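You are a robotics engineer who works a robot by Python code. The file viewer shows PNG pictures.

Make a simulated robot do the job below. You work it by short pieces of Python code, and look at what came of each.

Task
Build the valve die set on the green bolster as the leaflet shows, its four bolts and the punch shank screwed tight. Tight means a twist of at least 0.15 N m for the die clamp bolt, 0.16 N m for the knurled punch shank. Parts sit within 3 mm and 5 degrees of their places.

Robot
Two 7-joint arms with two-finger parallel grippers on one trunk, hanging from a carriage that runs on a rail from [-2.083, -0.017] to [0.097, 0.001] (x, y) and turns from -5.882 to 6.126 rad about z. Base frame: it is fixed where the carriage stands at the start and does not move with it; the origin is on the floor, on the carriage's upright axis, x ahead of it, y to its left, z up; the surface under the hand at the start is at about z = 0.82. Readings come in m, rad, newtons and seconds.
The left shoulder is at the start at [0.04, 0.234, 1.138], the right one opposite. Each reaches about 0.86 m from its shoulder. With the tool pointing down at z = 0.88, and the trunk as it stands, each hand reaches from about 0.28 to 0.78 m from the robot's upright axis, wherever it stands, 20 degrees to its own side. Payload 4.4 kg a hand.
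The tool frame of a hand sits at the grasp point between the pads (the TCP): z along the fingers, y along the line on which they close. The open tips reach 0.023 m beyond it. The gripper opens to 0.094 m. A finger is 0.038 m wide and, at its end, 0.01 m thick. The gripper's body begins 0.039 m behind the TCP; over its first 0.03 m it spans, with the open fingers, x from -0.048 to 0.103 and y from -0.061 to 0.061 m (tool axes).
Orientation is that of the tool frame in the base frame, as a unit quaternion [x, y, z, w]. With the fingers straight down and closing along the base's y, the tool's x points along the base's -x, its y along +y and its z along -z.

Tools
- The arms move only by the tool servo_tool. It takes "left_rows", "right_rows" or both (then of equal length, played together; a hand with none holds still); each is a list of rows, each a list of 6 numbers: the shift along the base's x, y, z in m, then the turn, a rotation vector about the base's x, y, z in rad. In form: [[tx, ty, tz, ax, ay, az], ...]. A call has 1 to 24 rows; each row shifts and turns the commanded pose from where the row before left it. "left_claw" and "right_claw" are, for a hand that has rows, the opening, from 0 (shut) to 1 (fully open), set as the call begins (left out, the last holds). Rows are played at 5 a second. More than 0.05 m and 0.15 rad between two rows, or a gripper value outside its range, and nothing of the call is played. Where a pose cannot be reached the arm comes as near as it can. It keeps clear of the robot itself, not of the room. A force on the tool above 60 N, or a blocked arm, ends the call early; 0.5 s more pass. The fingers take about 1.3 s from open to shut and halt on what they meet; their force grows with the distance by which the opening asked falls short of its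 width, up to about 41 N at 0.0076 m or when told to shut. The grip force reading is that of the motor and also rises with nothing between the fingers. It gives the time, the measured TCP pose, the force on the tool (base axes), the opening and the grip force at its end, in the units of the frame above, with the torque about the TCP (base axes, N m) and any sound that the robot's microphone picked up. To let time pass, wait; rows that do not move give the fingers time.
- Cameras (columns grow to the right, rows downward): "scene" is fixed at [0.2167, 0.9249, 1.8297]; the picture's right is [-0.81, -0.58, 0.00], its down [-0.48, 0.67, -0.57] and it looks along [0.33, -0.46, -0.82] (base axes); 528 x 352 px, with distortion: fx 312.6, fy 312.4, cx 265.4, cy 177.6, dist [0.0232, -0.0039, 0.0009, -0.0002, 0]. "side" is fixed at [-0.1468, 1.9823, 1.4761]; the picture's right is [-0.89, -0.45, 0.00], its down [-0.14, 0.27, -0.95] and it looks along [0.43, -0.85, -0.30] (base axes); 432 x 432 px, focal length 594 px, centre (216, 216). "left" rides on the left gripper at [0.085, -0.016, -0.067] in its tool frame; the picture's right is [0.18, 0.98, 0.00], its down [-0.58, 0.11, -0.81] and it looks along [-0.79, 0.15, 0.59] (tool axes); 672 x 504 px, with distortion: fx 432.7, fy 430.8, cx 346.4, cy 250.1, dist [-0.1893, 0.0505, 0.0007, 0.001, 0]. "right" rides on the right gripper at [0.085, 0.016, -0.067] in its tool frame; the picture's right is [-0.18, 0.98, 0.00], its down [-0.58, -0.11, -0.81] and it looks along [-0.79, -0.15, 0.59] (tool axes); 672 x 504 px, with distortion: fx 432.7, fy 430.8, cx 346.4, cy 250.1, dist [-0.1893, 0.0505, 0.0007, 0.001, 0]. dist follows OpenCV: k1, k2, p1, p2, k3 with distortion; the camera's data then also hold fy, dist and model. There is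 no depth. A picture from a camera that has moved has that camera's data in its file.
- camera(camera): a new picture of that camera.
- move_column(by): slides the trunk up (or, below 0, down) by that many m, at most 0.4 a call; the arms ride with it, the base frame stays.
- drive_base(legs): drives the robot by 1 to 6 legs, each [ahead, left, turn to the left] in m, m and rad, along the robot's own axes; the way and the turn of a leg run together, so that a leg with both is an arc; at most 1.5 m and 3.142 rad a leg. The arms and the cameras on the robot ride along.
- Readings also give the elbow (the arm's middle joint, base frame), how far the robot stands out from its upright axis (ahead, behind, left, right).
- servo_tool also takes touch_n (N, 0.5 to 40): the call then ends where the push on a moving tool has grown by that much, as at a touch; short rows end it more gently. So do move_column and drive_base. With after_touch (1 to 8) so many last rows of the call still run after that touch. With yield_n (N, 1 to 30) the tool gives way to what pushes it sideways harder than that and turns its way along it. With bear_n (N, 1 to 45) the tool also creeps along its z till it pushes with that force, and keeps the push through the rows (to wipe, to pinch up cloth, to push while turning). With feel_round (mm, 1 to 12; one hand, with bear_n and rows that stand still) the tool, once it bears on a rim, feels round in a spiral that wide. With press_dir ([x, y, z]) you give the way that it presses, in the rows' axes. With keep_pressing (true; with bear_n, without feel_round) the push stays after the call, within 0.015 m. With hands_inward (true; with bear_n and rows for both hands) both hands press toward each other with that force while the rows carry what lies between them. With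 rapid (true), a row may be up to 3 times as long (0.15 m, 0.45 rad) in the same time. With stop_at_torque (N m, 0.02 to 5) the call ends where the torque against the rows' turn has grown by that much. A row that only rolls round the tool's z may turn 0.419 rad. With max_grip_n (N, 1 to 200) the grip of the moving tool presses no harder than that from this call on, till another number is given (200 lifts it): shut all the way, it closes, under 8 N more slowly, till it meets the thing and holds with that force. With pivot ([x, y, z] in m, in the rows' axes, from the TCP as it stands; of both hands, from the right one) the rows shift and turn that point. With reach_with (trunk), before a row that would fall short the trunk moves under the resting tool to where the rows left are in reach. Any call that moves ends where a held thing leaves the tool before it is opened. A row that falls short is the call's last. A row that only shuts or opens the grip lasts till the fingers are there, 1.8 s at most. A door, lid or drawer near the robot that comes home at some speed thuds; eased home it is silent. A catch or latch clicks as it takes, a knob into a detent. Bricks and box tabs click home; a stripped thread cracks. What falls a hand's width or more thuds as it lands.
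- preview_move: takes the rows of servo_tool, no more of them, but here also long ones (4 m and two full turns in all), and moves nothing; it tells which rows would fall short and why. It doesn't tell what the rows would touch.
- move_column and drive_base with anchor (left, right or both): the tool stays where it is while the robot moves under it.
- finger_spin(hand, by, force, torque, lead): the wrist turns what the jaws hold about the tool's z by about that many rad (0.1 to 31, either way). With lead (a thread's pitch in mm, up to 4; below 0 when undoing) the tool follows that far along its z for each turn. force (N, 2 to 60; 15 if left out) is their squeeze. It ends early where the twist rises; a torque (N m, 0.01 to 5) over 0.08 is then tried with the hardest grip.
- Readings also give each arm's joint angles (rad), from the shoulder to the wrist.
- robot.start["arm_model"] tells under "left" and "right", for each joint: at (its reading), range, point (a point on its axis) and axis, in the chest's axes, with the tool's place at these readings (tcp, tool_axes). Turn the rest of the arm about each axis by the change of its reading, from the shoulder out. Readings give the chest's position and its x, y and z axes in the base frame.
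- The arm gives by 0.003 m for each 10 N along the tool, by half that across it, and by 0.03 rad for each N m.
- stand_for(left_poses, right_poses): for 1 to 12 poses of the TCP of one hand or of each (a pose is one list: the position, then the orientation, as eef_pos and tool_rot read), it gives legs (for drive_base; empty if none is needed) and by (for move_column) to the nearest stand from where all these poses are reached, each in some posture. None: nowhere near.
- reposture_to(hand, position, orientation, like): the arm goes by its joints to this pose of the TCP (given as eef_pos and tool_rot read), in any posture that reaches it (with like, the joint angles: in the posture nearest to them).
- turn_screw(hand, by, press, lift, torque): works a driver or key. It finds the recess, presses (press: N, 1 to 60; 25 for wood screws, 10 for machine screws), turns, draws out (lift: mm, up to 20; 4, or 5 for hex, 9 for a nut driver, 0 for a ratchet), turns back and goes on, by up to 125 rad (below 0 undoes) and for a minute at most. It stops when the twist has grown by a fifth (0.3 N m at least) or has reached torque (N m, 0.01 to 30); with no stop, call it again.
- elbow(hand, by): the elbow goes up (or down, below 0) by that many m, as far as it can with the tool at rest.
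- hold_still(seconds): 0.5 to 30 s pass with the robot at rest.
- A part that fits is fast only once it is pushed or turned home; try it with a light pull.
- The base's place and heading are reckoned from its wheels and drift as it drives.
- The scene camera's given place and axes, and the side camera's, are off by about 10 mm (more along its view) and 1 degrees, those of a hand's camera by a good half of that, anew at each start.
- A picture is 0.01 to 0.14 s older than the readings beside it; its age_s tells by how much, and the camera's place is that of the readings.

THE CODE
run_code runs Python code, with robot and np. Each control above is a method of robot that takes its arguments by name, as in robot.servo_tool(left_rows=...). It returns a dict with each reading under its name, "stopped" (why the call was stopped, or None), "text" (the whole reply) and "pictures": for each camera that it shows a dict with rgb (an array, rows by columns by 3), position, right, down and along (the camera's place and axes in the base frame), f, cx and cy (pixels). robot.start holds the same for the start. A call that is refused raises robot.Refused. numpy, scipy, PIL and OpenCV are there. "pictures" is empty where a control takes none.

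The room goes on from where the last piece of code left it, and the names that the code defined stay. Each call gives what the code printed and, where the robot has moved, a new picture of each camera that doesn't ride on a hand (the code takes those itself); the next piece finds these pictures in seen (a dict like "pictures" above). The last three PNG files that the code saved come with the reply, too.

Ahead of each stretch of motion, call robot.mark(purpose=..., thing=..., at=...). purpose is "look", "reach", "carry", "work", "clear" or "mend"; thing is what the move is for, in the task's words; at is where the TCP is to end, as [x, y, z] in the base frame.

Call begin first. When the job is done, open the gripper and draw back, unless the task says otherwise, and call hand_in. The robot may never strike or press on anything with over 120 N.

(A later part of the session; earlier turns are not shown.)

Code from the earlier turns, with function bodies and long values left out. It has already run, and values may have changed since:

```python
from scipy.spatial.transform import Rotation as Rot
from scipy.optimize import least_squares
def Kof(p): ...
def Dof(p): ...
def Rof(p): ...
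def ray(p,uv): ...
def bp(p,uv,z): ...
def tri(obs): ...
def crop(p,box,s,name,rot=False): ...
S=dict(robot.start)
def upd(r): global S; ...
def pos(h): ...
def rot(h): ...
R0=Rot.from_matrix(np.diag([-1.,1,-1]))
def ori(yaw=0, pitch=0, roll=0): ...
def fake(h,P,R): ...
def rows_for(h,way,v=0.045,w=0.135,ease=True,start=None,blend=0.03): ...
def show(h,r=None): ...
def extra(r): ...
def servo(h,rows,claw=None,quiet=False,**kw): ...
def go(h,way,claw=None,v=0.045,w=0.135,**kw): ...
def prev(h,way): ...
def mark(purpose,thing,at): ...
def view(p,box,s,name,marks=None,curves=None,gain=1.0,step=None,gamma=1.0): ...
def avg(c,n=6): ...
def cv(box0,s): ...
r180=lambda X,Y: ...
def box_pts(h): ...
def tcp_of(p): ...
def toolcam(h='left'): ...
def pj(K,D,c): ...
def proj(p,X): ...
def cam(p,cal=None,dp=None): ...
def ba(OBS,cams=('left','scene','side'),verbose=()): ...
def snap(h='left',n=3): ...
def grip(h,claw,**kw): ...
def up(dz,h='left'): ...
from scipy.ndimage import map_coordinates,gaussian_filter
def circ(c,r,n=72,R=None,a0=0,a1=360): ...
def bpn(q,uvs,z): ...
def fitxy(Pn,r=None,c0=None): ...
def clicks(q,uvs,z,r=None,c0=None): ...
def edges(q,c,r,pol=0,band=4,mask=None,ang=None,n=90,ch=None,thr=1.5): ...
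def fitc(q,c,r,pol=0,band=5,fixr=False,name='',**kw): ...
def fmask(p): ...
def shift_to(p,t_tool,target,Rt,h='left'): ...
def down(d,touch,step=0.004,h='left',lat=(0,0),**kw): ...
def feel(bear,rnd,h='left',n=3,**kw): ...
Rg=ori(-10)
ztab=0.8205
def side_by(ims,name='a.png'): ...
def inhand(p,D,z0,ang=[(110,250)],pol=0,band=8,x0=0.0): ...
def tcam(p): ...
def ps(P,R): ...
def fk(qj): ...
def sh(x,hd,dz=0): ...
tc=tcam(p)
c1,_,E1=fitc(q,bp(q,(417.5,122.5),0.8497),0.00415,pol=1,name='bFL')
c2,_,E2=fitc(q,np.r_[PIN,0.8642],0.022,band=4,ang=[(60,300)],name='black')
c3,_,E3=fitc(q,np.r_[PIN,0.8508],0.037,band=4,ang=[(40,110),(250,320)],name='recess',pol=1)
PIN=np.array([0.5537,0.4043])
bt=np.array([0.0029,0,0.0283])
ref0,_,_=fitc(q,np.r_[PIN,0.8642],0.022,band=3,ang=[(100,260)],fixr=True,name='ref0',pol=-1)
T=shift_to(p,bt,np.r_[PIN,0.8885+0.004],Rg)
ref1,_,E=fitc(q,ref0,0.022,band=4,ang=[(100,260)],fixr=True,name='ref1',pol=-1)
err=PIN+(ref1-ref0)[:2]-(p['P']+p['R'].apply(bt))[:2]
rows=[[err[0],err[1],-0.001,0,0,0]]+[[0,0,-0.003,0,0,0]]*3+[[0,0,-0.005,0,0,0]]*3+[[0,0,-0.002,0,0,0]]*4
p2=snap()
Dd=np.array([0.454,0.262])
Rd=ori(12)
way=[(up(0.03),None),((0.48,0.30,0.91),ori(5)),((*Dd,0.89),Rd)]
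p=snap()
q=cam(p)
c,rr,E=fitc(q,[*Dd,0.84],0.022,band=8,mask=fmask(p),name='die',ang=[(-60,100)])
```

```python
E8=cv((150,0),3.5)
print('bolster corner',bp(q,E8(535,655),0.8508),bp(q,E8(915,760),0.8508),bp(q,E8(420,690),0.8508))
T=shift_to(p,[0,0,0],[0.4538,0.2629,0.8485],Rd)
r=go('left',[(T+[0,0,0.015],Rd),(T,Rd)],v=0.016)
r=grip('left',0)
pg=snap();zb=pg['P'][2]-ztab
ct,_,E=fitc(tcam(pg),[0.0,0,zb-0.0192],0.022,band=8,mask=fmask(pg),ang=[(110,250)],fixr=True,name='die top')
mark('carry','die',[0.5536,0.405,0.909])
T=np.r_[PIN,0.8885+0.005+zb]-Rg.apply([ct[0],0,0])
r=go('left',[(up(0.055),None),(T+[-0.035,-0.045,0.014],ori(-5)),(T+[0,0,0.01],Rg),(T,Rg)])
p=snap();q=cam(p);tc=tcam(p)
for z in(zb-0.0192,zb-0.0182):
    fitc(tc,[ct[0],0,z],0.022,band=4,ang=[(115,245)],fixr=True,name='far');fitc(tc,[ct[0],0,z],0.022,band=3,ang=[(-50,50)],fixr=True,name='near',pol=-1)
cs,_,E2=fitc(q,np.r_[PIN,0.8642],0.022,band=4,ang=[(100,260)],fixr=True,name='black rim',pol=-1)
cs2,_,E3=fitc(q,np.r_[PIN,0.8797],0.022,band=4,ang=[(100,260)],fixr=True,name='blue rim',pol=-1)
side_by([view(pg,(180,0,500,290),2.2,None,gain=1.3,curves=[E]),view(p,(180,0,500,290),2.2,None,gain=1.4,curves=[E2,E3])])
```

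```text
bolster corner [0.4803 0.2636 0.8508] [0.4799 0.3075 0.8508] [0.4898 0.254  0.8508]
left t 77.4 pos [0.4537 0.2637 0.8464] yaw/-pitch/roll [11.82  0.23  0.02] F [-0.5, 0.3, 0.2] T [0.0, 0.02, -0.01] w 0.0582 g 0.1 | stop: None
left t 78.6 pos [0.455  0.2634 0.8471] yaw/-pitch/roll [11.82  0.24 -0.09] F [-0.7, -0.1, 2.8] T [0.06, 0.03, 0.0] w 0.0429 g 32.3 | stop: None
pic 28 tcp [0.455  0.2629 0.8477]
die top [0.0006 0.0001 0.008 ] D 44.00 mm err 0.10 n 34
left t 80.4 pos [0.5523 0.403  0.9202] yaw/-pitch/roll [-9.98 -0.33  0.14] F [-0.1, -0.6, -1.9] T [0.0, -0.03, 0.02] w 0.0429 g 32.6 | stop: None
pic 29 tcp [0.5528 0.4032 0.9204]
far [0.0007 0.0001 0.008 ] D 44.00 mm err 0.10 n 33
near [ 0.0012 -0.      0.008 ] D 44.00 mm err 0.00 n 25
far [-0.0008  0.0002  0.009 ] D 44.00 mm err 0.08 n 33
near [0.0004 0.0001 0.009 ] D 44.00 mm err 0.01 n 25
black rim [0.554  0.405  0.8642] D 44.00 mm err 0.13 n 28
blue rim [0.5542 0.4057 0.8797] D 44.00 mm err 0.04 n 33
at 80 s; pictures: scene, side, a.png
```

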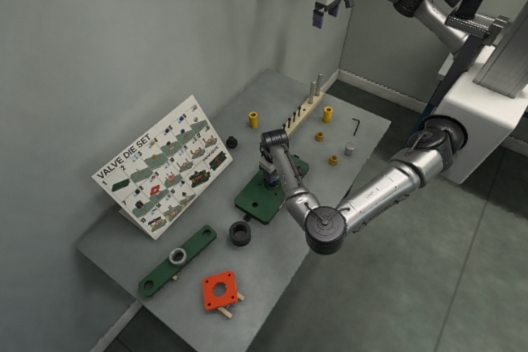

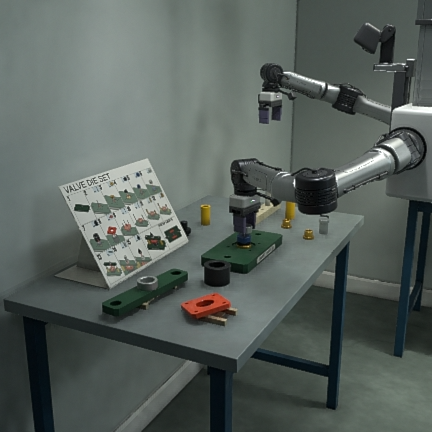

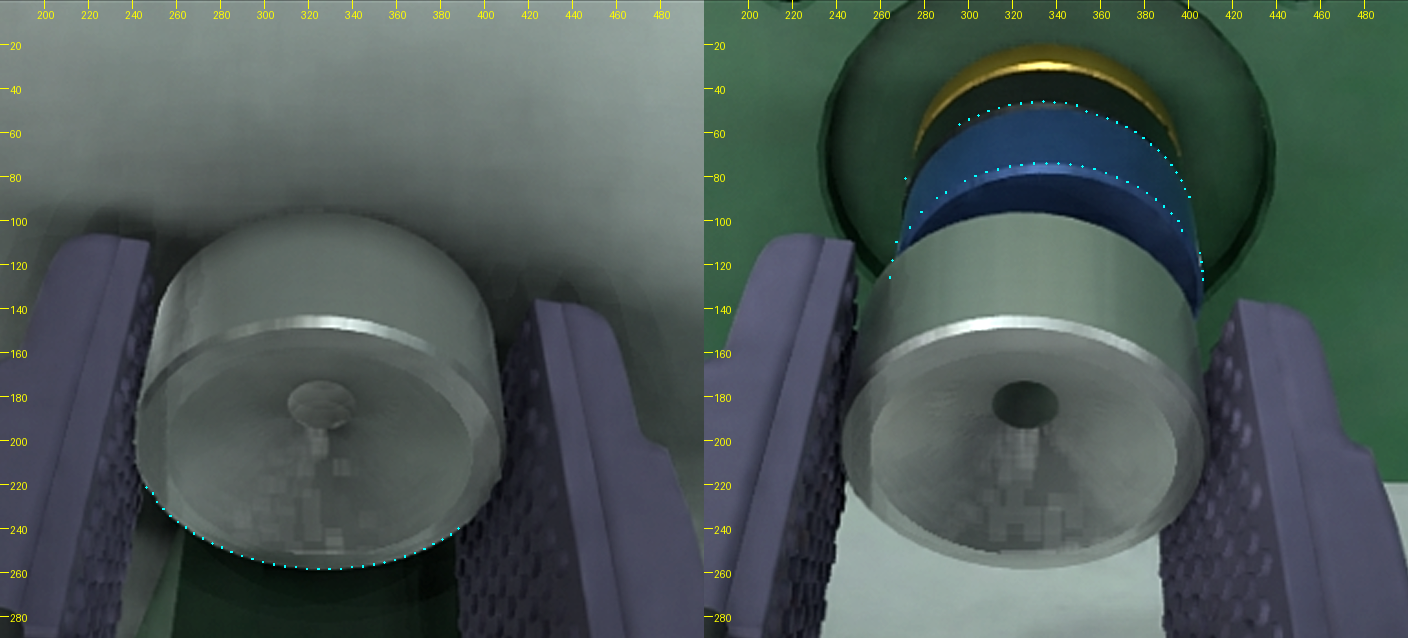

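```python
bt=np.array([0.0012,0,zb]);err=np.array([0.5541,0.4053])-(p['P']+p['R'].apply(bt))[:2];print(err)
mark('work','die',[0.555,0.405,0.908])
rows=[[err[0],err[1],0,0,0,0]]+[[0,0,-0.002,0,0,0]]*9
r=servo('left',rows,touch_n=7)
p2=snap();print('die bottom',p2['P'][2]-bt[2])
view(p2,(180,0,500,290),3,'a.png',gain=1.4)
```

```text
[0.0023 0.0019]
   > stopped in row 10 (left hand): the force on the tool changed by as much as was asked; the commanded pose now lies on the row's line, as far along as the tool got
left t 83.1 pos [0.5562 0.4049 0.9079] yaw/-pitch/roll [-9.87 -0.33  0.14] F [0.5, 0.0, -1.9] T [0.0, 0.01, -0.01] w 0.0429 g 31.9 | stop: stopped in row 10 (left hand): the force on the tool changed by as much as was asked; the commanded pose now lies on the row's line, as far along as the tool got
pic 30 tcp [0.5561 0.4047 0.9078]
die bottom 0.8806413073591676
at 83 s; pictures: scene, side, a.png
```

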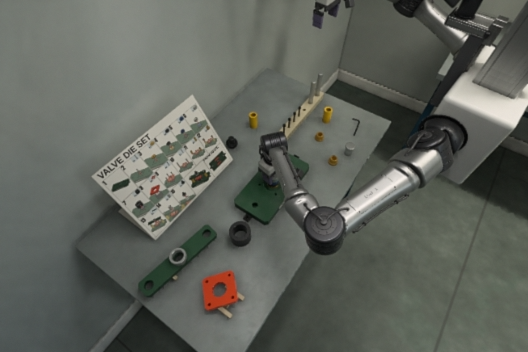

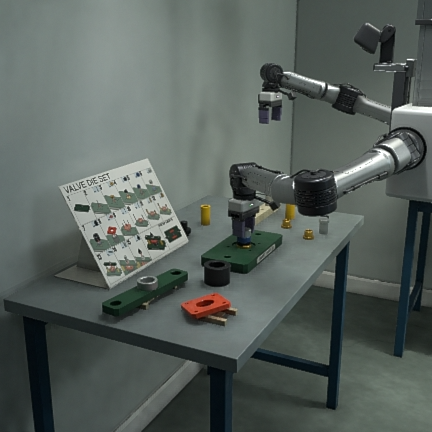

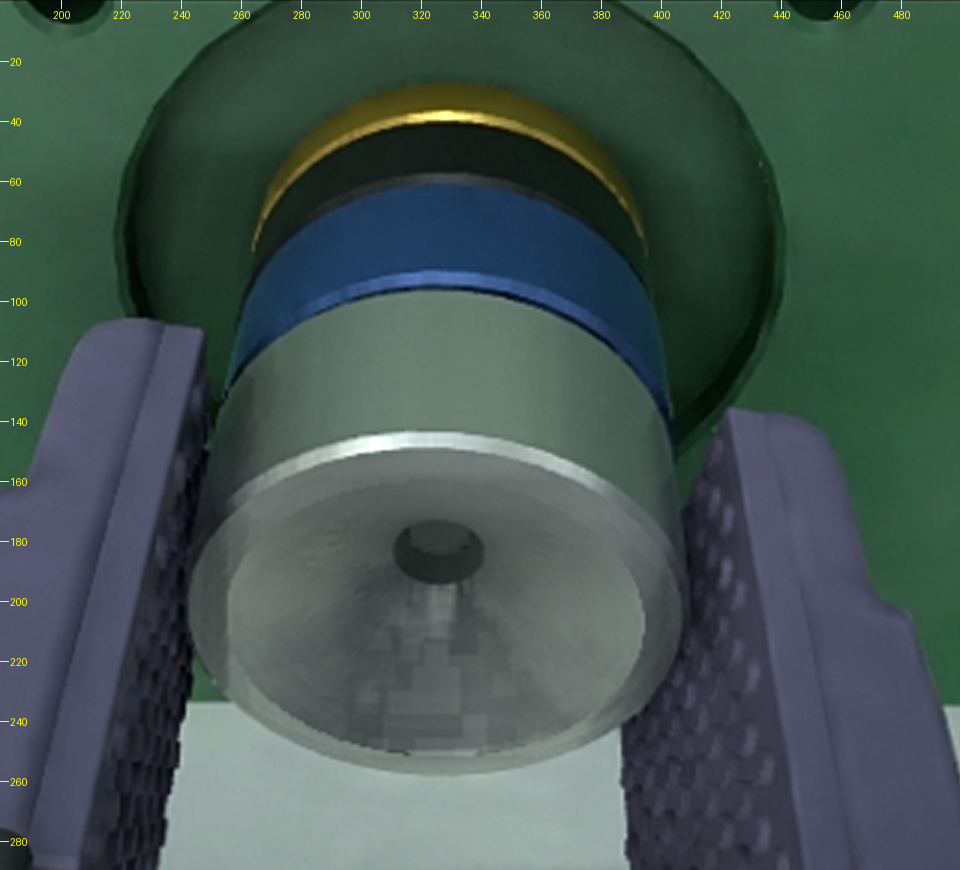

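```python
mark('clear','die',up(0.03))
servo('left',[[0,0,0.0005,0,0,0]],claw=0.56)
Rr=np.array([0.529,0.636])
mark('reach','black ring',[*Rr,0.866])
way=[(up(0.035),None),((0.533,0.60,0.935),Rg),((*Rr,0.918),Rg)]
r=go('left',way,claw=0.95)
p=snap();q=cam(p)
c,rr,E=fitc(q,[*Rr,0.87],0.035,band=10,mask=fmask(p),name='ring',ang=[(-90,70)])
view(p,(100,0,600,290),3,'a.png',gain=1.6,gamma=0.7,curves=[E])
```

```text
left t 83.9 pos [0.5562 0.404  0.9082] yaw/-pitch/roll [-9.87 -0.33  0.14] F [0.4, 0.5, 0.3] T [-0.03, -0.03, 0.02] w 0.0528 g 0.1 | stop: None
left t 86.0 pos [0.5287 0.6356 0.9176] yaw/-pitch/roll [-9.87 -0.01 -0.11] F [-0.9, 1.0, -0.5] T [0.0, -0.01, 0.0] w 0.089 g 0.0 | stop: None
pic 31 tcp [0.5288 0.636  0.9175]
ring [0.5303 0.6363 0.87  ] D 72.40 mm err 0.05 n 40
at 86 s; pictures: scene, side, a.png
```

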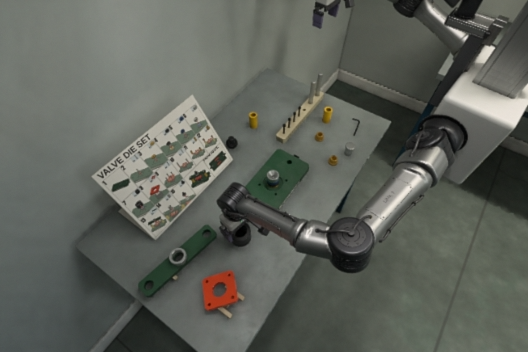

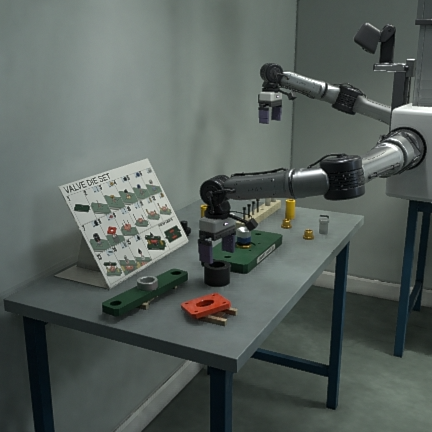

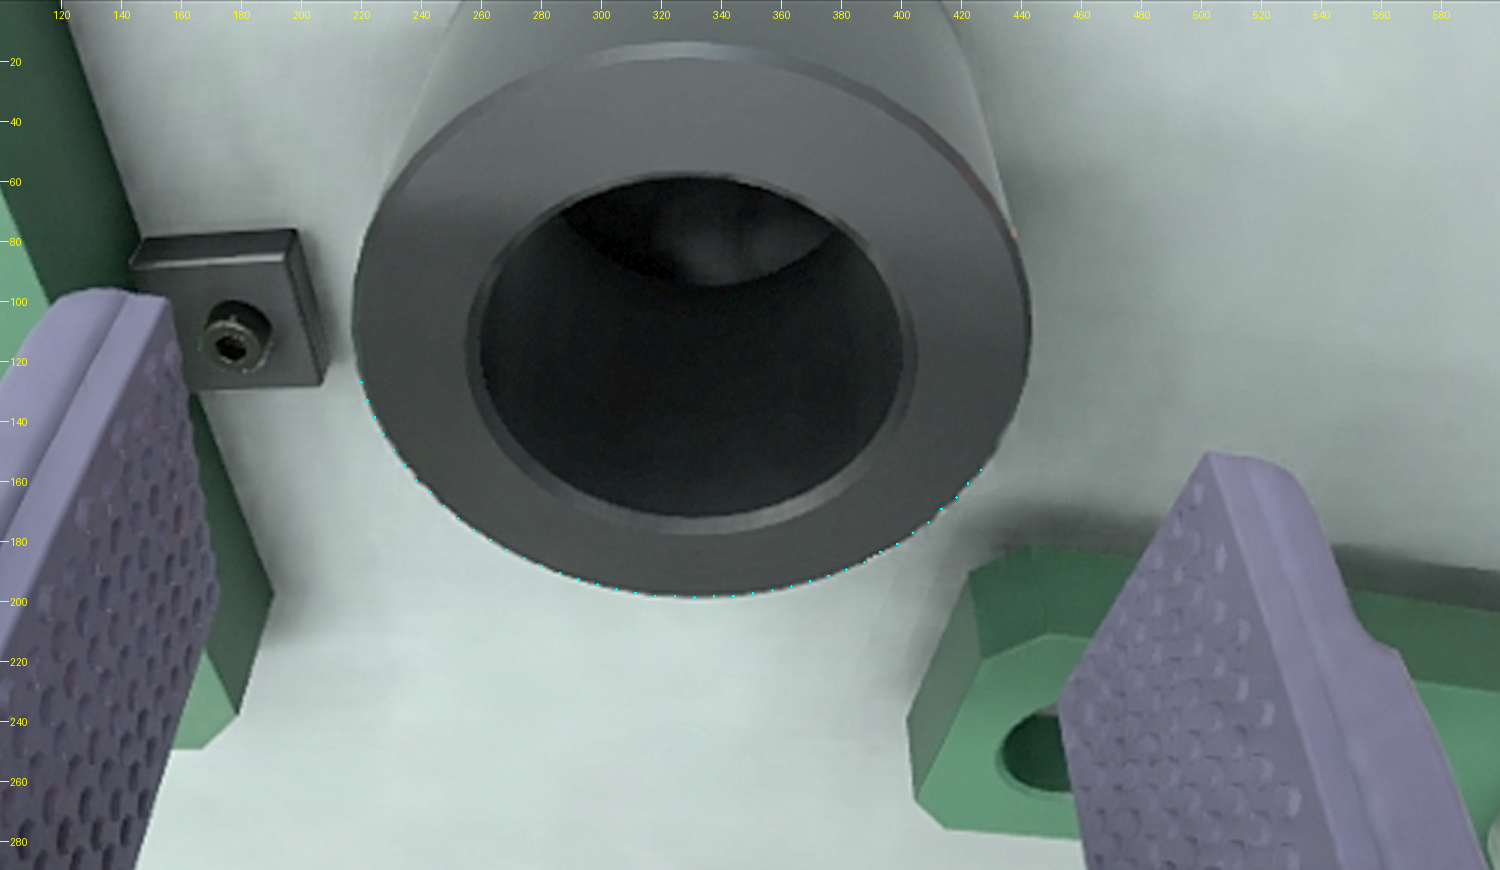

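```python
for z in(0.8695,0.8715):
    co,ro,E=fitc(q,[0.5303,0.6363,z],0.036,band=4,mask=fmask(p),name='ring',ang=[(-120,100)],pol=1)
    ci,ri,E2=fitc(q,[0.5303,0.6363,z],0.0223,band=4,name='bore',pol=1,ang=[(-110,90)])
    print(bp(q,(335,94.5),0.8215))
T=shift_to(p,[0,0,0],[0.5295,0.6363,0.866],Rg)
r=go('left',[(T+[0,0,0.015],Rg),(T,Rg)],v=0.018)
r=grip('left',0,max_grip_n=200)
pg=snap();zb=pg['P'][2]-ztab
mark('carry','black ring',[0.5536,0.405,0.892])
T=np.r_[PIN,0.9006+0.012+zb]
r=go('left',[(up(0.07),None),((0.542,0.54,T[2]+0.004),Rg),(T+[0,0.02,0.004],Rg),(T,Rg)])
p=snap();q=cam(p);tc=tcam(p)
side_by([view(pg,(160,0,520,345),2,None,gain=1.5),view(p,(160,0,520,345),2,None,gain=1.5)])
```

```text
ring [0.5305 0.6363 0.8695] D 73.09 mm err 0.07 n 56
bore [0.5301 0.6363 0.8695] D 45.49 mm err 0.01 n 50
[0.5517 0.6369 0.8215]
ring [0.5289 0.6364 0.8715] D 71.81 mm err 0.06 n 56
bore [0.5286 0.6364 0.8715] D 44.69 mm err 0.01 n 50
[0.5517 0.6369 0.8215]
left t 87.2 pos [0.528  0.6361 0.8651] yaw/-pitch/roll [-9.87  0.1  -0.12] F [1.2, 1.1, 0.0] T [0.03, 0.02, -0.03] w 0.089 g 0.0 | stop: None
left t 88.4 pos [0.528 0.636 0.865] yaw/-pitch/roll [-9.87  0.    0.  ] F [1.1, 0.5, 0.5] T [-0.01, 0.01, 0.0] w 0.0716 g 41.6 | stop: None
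pic 32 tcp [0.5283 0.6361 0.8659]
left t 91.2 pos [0.5552 0.4045 0.9609] yaw/-pitch/roll [-9.87  0.1  -0.12] F [0.0, 0.3, -10.7] T [-0.01, -0.02, 0.02] w 0.0716 g 41.0 | stop: None
pic 33 tcp [0.555  0.4043 0.9612]
at 91 s; pictures: scene, side, a.png
```

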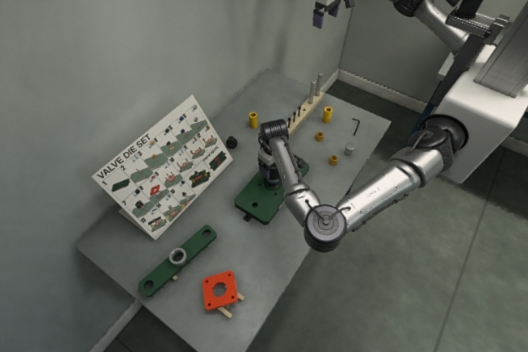

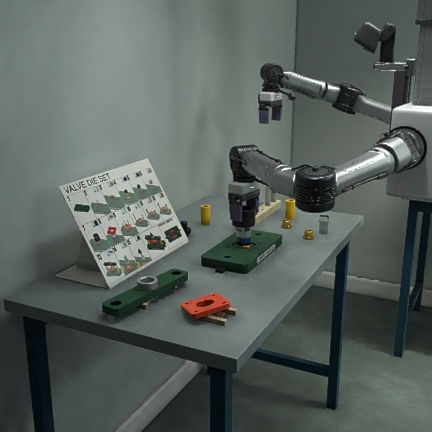

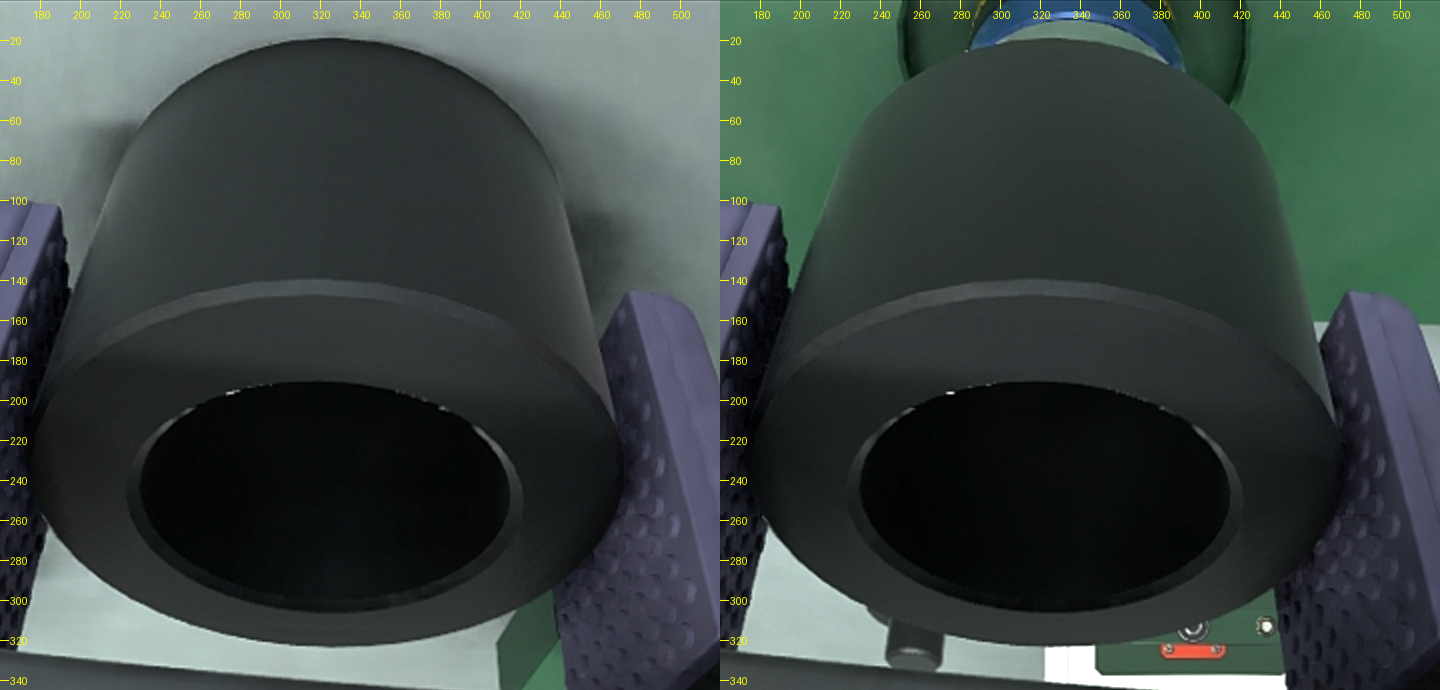

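```python
print(zb);m=fmask(p)
for dz in(0,-0.001):
    z=zb-0.051+dz
    a,_,E1=fitc(tc,[0,0,z],0.036,band=6,ang=[(135,225)],fixr=True,name='far',pol=1)
    b,_,E2=fitc(tc,[0,0,z],0.036,band=4,ang=[(-50,50)],fixr=True,name='near',pol=-1)
    c,_,E3=fitc(tc,[0,0,zb-0.001+dz],0.036,band=6,ang=[(-65,65)],fixr=True,name='bottom',pol=1)
cs2,_,E4=fitc(q,np.r_[PIN,0.8797],0.022,band=3,ang=[(120,240)],fixr=True,name='blue rim',pol=-1)
cs3,_,E5=fitc(q,np.r_[PIN,0.8815],0.022,band=3,ang=[(120,240)],fixr=True,name='die low rim',ch=[1,0,-1],pol=-1)
view(p,(200,0,460,200),5,'a.png',gain=1.5,curves=[E1,E2,E3,E4,E5])
```

```text
0.04540453890444729
far [-0.0019  0.     -0.0056] D 72.00 mm err 0.12 n 19
near [-0.0005 -0.     -0.0056] D 72.00 mm err 0.04 n 18
bottom [-0.0008 -0.      0.0444] D 72.00 mm err 0.06 n 23
far [ 0.0002 -0.0001 -0.0066] D 72.00 mm err 0.11 n 19
near [ 0.0004  0.0001 -0.0066] D 72.00 mm err 0.05 n 19
bottom [-0.0003 -0.0001  0.0434] D 72.00 mm err 0.07 n 21
blue rim [0.5539 0.4049 0.8797] D 44.00 mm err 0.21 n 20
die low rim [0.5541 0.406  0.8815] D 44.00 mm err 0.07 n 24
at 91 s; pictures: a.png
```

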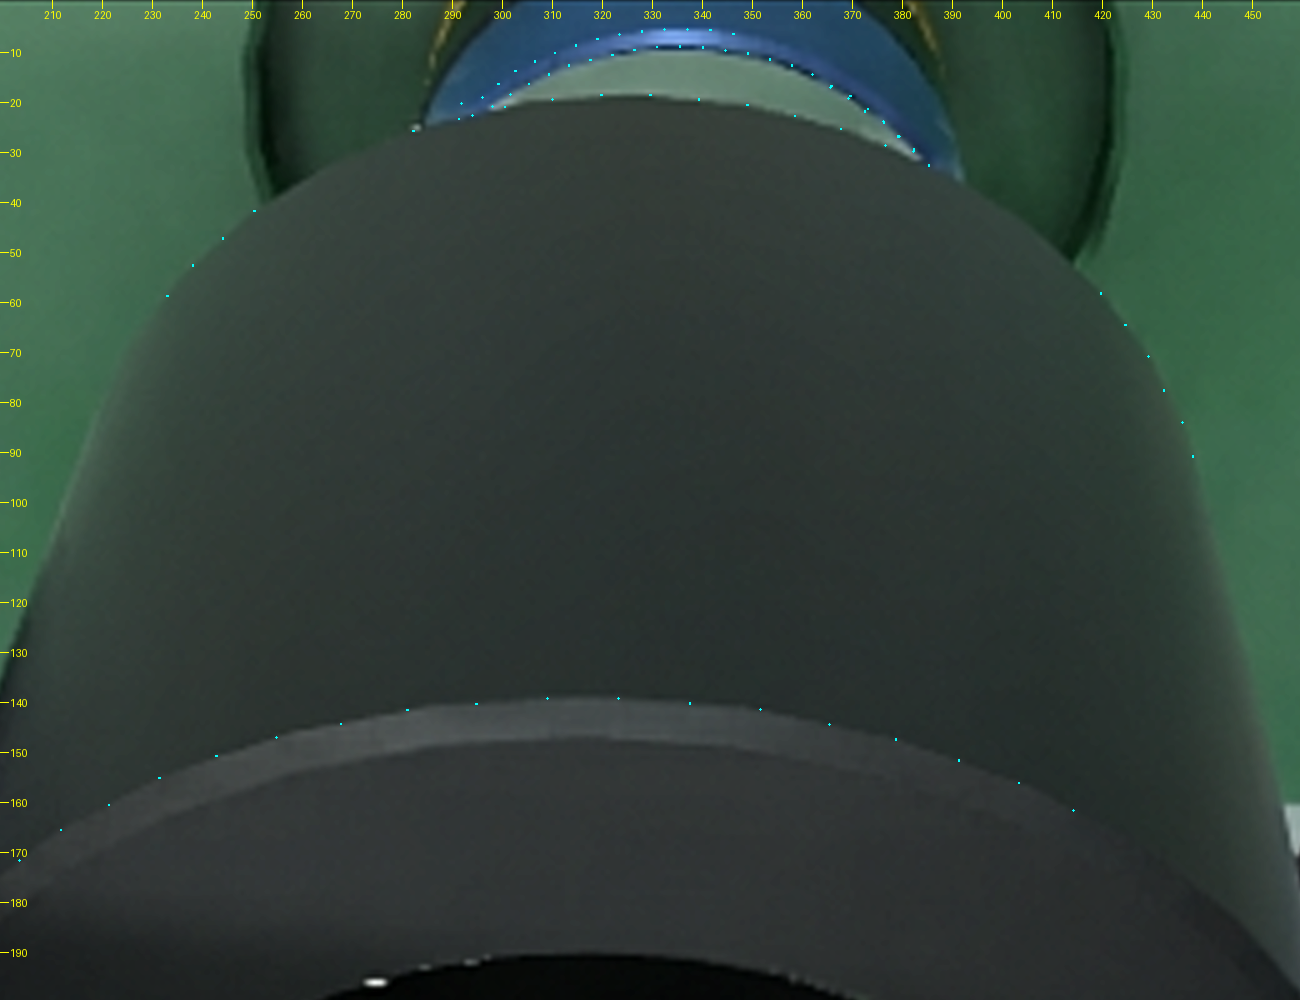

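```python
zb=0.0447
mark('work','black ring',[0.554,0.405,0.890])
r=servo('left',[[-0.0011,0.0013,-0.006,0,0,0],[0,0,-0.006,0,0,0]])
p=snap();q=cam(p)
cs3,_,E5=fitc(q,np.r_[PIN,0.8797],0.022,band=3,ang=[(130,230)],fixr=True,name='blue rim',pol=-1)
print(p['P']+p['R'].apply([0,0,zb]))
view(p,(200,0,460,120),5,'a.png',gain=1.5,curves=[E5])
```

```text
left t 91.9 pos [0.5531 0.4049 0.9482] yaw/-pitch/roll [-9.98  0.34 -0.03] F [-0.1, 0.6, -8.5] T [0.03, 0.04, 0.03] w 0.0716 g 40.1 | stop: None
pic 34 tcp [0.5537 0.4048 0.9486]
blue rim too few edges
[0.5535 0.4048 0.9039]
at 92 s; pictures: scene, side, a.png
```

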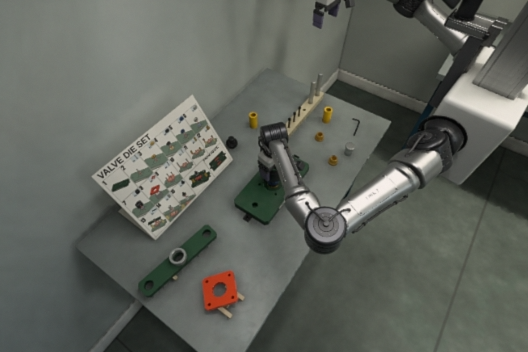

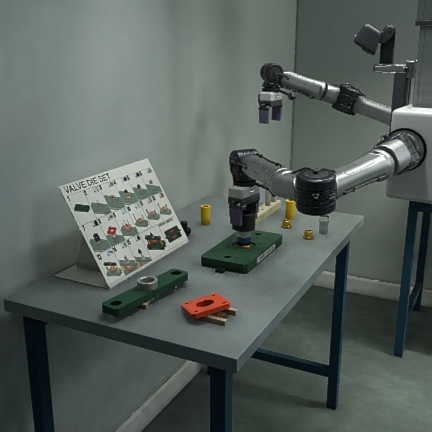

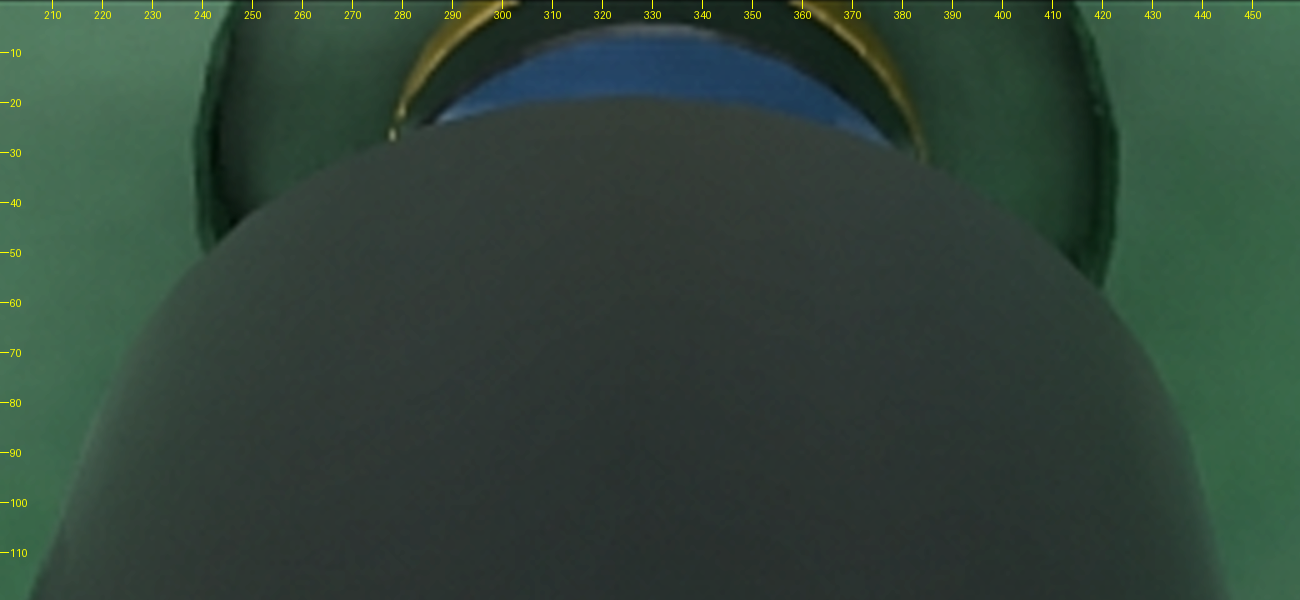

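```python
cs,_,E=fitc(q,np.r_[PIN,0.8642],0.022,band=3,ang=[(130,225)],fixr=True,name='black rim',pol=-1)
err=cs[:2]-(p['P']+p['R'].apply([0,0,zb]))[:2];print(err)
err=np.clip(err,-0.001,0.001)
rows=[[err[0],err[1],-0.001,0,0,0]]+[[0,0,-0.0025,0,0,0]]*3+[[0,0,-0.005,0,0,0]]*8+[[0,0,-0.003,0,0,0]]*6
r=servo('left',rows,touch_n=14)
p=snap();print('ring bottom',p['P'][2]-zb)
view(p,(120,0,560,345),3,'a.png',gain=1.5)
```

```text
black rim [0.5537 0.4045 0.8642] D 44.00 mm err 0.04 n 16
[ 0.0003 -0.0003]
   > stopped in row 18 (left hand): the force on the tool changed by as much as was asked; the commanded pose now lies on the row's line, as far along as the tool got
left t 96.1 pos [0.5532 0.4056 0.8895] yaw/-pitch/roll [-10.1   -0.11   0.01] F [-1.3, -0.9, -7.1] T [-0.01, -0.01, 0.04] w 0.0716 g 40.8 | stop: stopped in row 18 (left hand): the force on the tool changed by as much as was asked; the commanded pose now lies on the row's line, as far along as the tool got
pic 35 tcp [0.5535 0.4056 0.8899]
ring bottom 0.8452184868354682
at 96 s; pictures: scene, side, a.png
```

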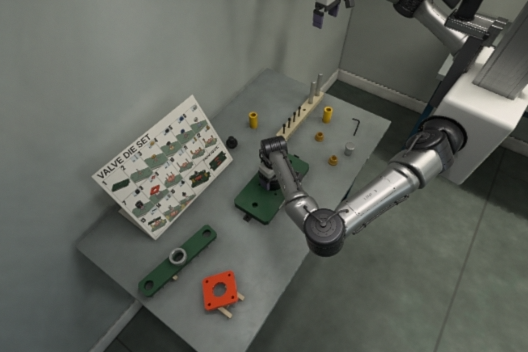

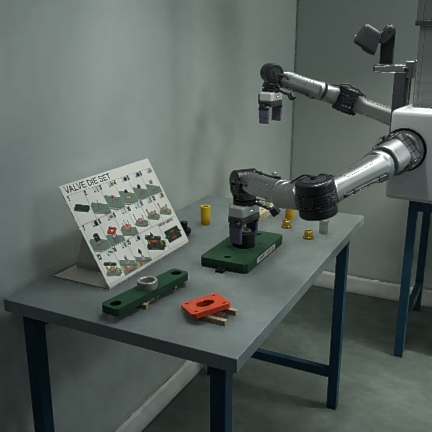

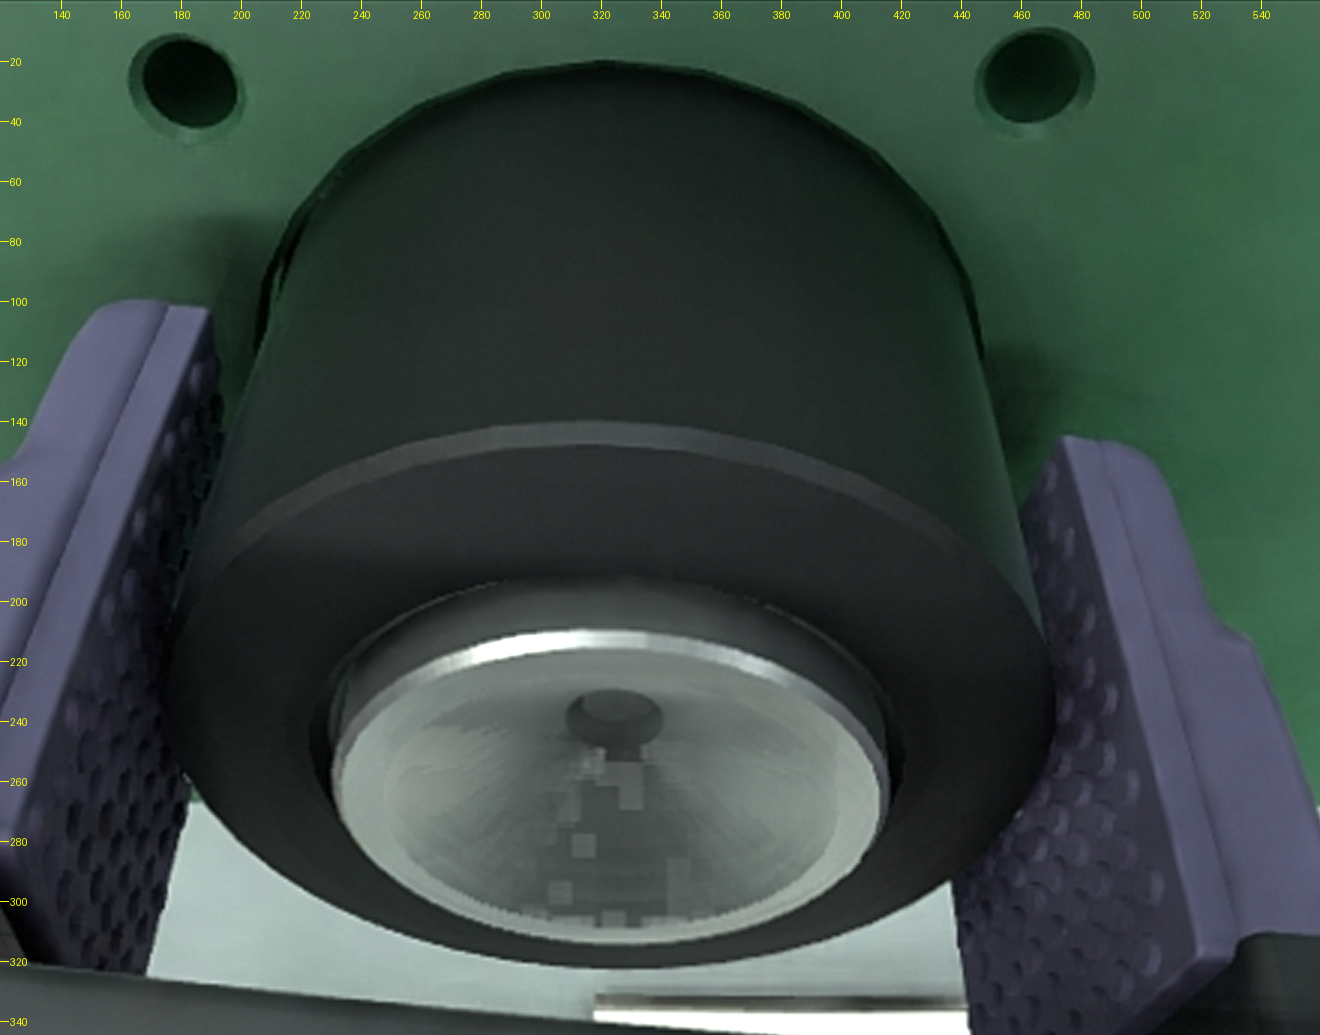

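```python
q=cam(p)
a,_,_=fitc(q,bp(q,(182,28),0.8497),0.00415,pol=1,name='NR');b,_,_=fitc(q,bp(q,(463,25),0.8497),0.00415,pol=1,name='NL')
print(np.linalg.norm(a-b),np.degrees(np.arctan2(a[0]-b[0],b[1]-a[1])),(a+b)/2)
mark('clear','black ring',up(0.04))
servo('left',[[0,0,0.0003,0,0,0]],claw=0.88)
Rh=Rot.from_euler('y',9,degrees=True)*ori(-38)
G=np.array([0.452,0.792,0.866]);H=G+Rh.apply([0.005,0.01,-0.07])
mark('reach','red clamp plate',G)
way=[(up(0.045),None),((0.48,0.68,0.945),ori(-28)),(H,Rh)]
prev('left',way+[(G,Rh)])
rows=rows_for('left',way)
r=servo('left',rows)
p=snap();q=cam(p)
view(p,(100,0,672,290),2.7,'a.png',gain=1.2)
```

```text
NR [0.5176 0.3689 0.8497] D 8.31 mm err 0.02 n 83
NL [0.5169 0.4408 0.8497] D 8.75 mm err 0.10 n 80
0.07190378464611352 0.5688608298804787 [0.5172 0.4048 0.8497]
left t 97.8 pos [0.5545 0.4055 0.8915] yaw/-pitch/roll [-10.1   -0.11   0.01] F [0.2, -0.1, -0.1] T [-0.01, 0.01, 0.0] w 0.083 g 0.1 | stop: None
every row is in reach
left t 100.5 pos [0.466  0.8057 0.9331] yaw/-pitch/roll [-38.63   7.03  -5.63] F [0.2, 0.3, -0.2] T [0.01, -0.01, 0.04] w 0.083 g 0.1 | stop: None
pic 36 tcp [0.4666 0.8053 0.9329]
at 101 s; pictures: scene, side, a.png
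```

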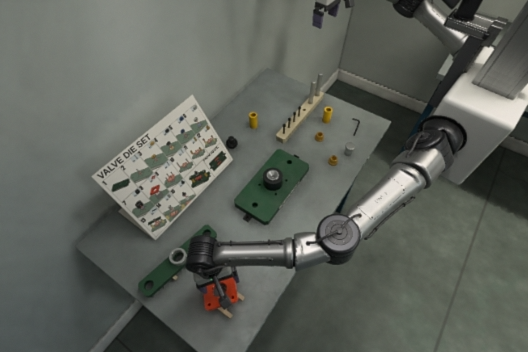

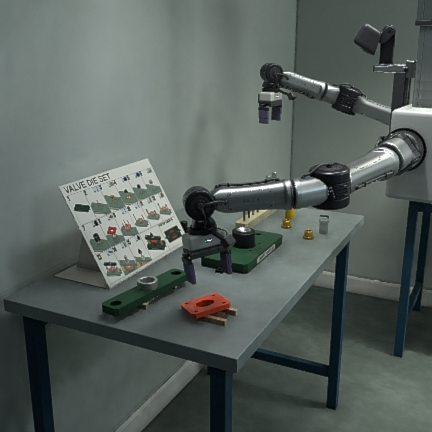

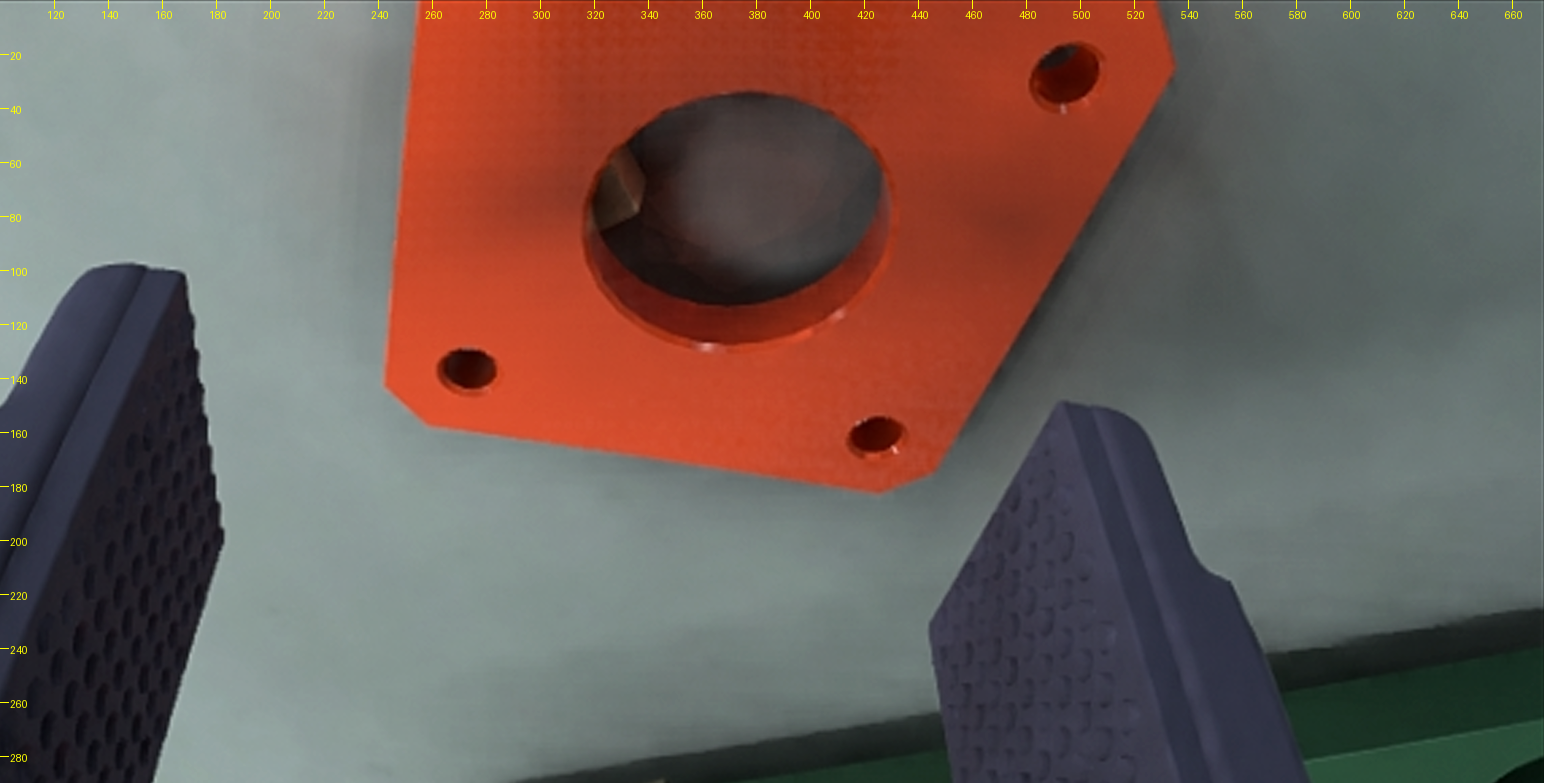

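```python
def find_edges(img,U,N,band,pol=0,mask=None,thr=1.5):
    t=np.arange(-band,band+0.01,0.2);ok=[];out=[]
    for i,(u,nn) in enumerate(zip(U,N)):
        pts=u+t[:,None]*nn
        if pts.min()<1 or pts[:,0].max()>670 or pts[:,1].max()>502: continue
        if mask is not None and mask[pts[:,1].round().astype(int),pts[:,0].round().astype(int)].any(): continue
        g=np.array([np.gradient(map_coordinates(cc,[pts[:,1],pts[:,0]],order=3,prefilter=False),0.2) for cc in img])
        pl=pol[i] if hasattr(pol,'__len__') else pol
        sc=np.sqrt((g**2).mean(0)) if pl==0 else pl*g.mean(0)
        k=np.argmax(sc)
        if 0<k<len(t)-1 and sc[k]>thr: ok.append(i);out.append(pts[k])
    return np.array(ok),np.array(out)
def fit_model(qs,model,x0,sig,bands=(6,3,2),masks=None,prior=None):
    """model(x)-> (points, outward normals, polarity); Gaussian prior sig about x0"""
    x=np.array(x0,float);sig=np.array(sig,float)
    imgs=[[gaussian_filter(q['rgb'][...,k].astype(float),0.6) for k in range(3)] for q in qs]
    for b in bands:
        Pm,Tm,Nm,pol=model(x);data=[]
        for j,q in enumerate(qs):
            U=proj(q,Pm);d=proj(q,Pm+1e-4*Tm)-U;N=np.c_[d[:,1],-d[:,0]];N/=np.linalg.norm(N,axis=1)[:,None]
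            sgn=np.sign(((proj(q,Pm+1e-4*Nm)-U)*N).sum(1));N*=sgn[:,None]
            ok,E=find_edges(imgs[j],U,N,b,pol,None if masks is None else masks[j]);data.append((q,ok,E,N[ok]))
        def f(y):
            Pm=model(y)[0]
            return np.concatenate([((proj(q,Pm[ok])-E)*N).sum(1)/0.4 for q,ok,E,N in data]+[(y-x0)/sig])
        s=least_squares(f,x,loss='cauchy',f_scale=1.5,x_scale=sig);x=s.x
    rr=np.abs(f(x)[:-len(x)])*0.4;print('edges',len(rr),'median px',np.median(rr).round(2),'out',(rr>1).sum())
    return x,[d[2] for d in data]
def m_circle(c,r,n,pol,a0=0,a1=360):
    a=np.radians(np.linspace(a0,a1,n,endpoint=False));N=np.c_[np.cos(a),np.sin(a),0*a]
    return np.array(c)+r*N,np.c_[-N[:,1],N[:,0],0*a],N,np.full(n,pol)
def m_line(a,b,n,pol,nrm):
    a=np.array(a,float);b=np.array(b,float);t=np.linspace(0.08,0.92,n)[:,None]
    return a+t*(b-a),np.tile((b-a)/np.linalg.norm(b-a),(n,1)),np.tile(nrm,(n,1)).astype(float),np.full(n,pol)
def m_join(parts,P0,R):
    Pm,Tm,Nm,pol=[np.concatenate([pp[i] for pp in parts]) for i in range(4)]
    return R.apply(Pm)+P0,R.apply(Tm),R.apply(Nm),pol
def red_pose(x): return x[:3],Rot.from_rotvec([x[3],x[4],0])*Rot.from_euler('z',x[5])
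def red_model(x):
    a,c,rh,rb,zc=x[6:11];parts=[]
    for k in range(4):
        Rk=Rot.from_euler('z',90*k,degrees=True)
        if k!=2: parts.append(m_line(Rk.apply([a,-a+c,0]),Rk.apply([a,a-c,0]),24,0,Rk.apply([1,0,0])))
        if k in(0,3): parts.append(m_line(Rk.apply([a,a-c,0]),Rk.apply([a-c,a,0]),4,0,Rk.apply([1,1,0])))
        parts.append(m_circle(Rk.apply([0.036,0.036,-zc]),rh,24,1))
    parts.append(m_circle([0,0,-zc],rb,30,0,110,250))
    return m_join(parts,*red_pose(x))
E9=cv((100,0),2.7)
pts={'h1':([0.036,-0.036,0],E9(468,372)),'h2':([0.036,0.036,0],E9(875,438)),'h3':([-0.036,0.036,0],E9(1067,77)),
 'c1':([0.05,-0.043,0],E9(427,425)),'c2':([0.043,-0.05,0],E9(385,385)),'c3':([0.05,0.043,0],E9(882,492)),'c4':([0.043,0.05,0],E9(935,471)),'c5':([-0.043,0.05,0],E9(1175,68))}
f=lambda x:(proj(q,red_pose(x)[1].apply([v[0] for v in pts.values()])+x[:3])-np.array([v[1] for v in pts.values()])).ravel()
s=least_squares(f,[0.471,0.8165,0.846,0,0.15,-0.66]);print(s.x,np.round(s.fun,1))
x,E=fit_model([q],red_model,np.r_[s.x,0.05,0.007,0.0046,0.0225,0.001],[0.003]*3+[0.05]*3+[0.001,0.002,0.0005,0.001,0.0003],masks=[fmask(p)])
print(x,np.degrees(x[3:6]));RED=x.copy()
view(p,(220,0,560,200),4.5,'a.png',gain=1.2,curves=[proj(q,red_model(x)[0])])
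```

```text
[ 0.4717  0.814   0.8445  0.0109  0.2119 -0.7144] [ 1.2 -0.6  0.4 -0.9 -0.9  1.4 -1.2 -0.9  0.3  1.3  0.5  0.  -1.1  1.   0.9 -1.3]
edges 173 median px 0.1 out 6
[ 0.471   0.8146  0.8459 -0.0023  0.2052 -0.7188  0.0497  0.008   0.0045  0.0225  0.0009] [ -0.1328  11.7581 -41.1834]
at 101 s; pictures: a.png
```

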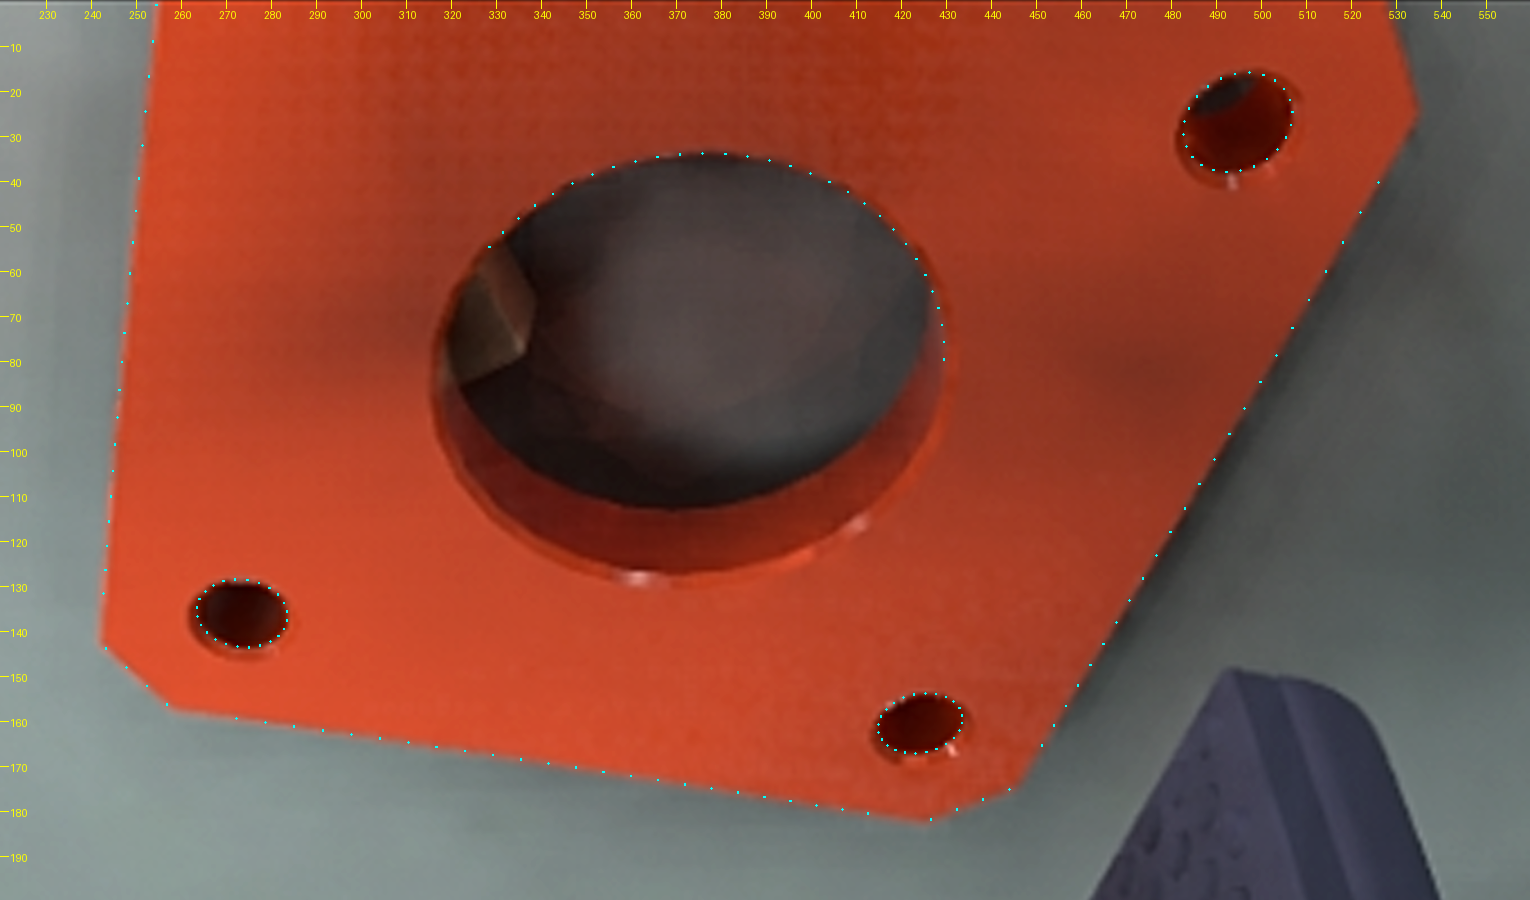

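```python
Pp,Rpl=red_pose(RED);Rr=Rpl*R0
Gt=Pp+Rpl.apply([0,-0.031,0.016])
T=shift_to(p,[0,0,0],Gt+Rpl.apply([0,0,0.014]),Rr)
r=go('left',[(T+Rpl.apply([0,0,0.012]),Rr),(T,Rr)],claw=0.555,v=0.018)
p=snap();q=cam(p)
sg=[0.003]*3+[0.02]*3+[0.0001,0.0001,0.0001,0.0001,0.0001]
x,E=fit_model([q],red_model,RED,sg,masks=[fmask(p)],bands=(8,4,2));print(x[:3],np.degrees(x[3:6]))
Pp,Rpl=red_pose(x);print('tcp in plate',Rpl.inv().apply(p['P']-Pp),np.degrees((Rpl.inv()*p['R']*R0.inv()).as_rotvec()))
view(p,(130,0,672,300),2.8,'a.png',gain=1.2,curves=[proj(q,red_model(x)[0])])
```

```text
left t 101.9 pos [0.455  0.7902 0.88  ] yaw/-pitch/roll [-41.47   9.26  -7.69] F [1.6, -0.9, 0.3] T [0.0, -0.04, 0.02] w 0.0517 g 0.1 | stop: None
pic 37 tcp [0.455  0.7902 0.8801]
edges 159 median px 0.17 out 12
[0.4698 0.8159 0.8461] [ -0.142   11.7553 -41.1398]
tcp in plate [ 0.0008 -0.0335  0.0302] [0.082  0.4301 0.4183]
at 102 s; pictures: scene, side, a.png
```

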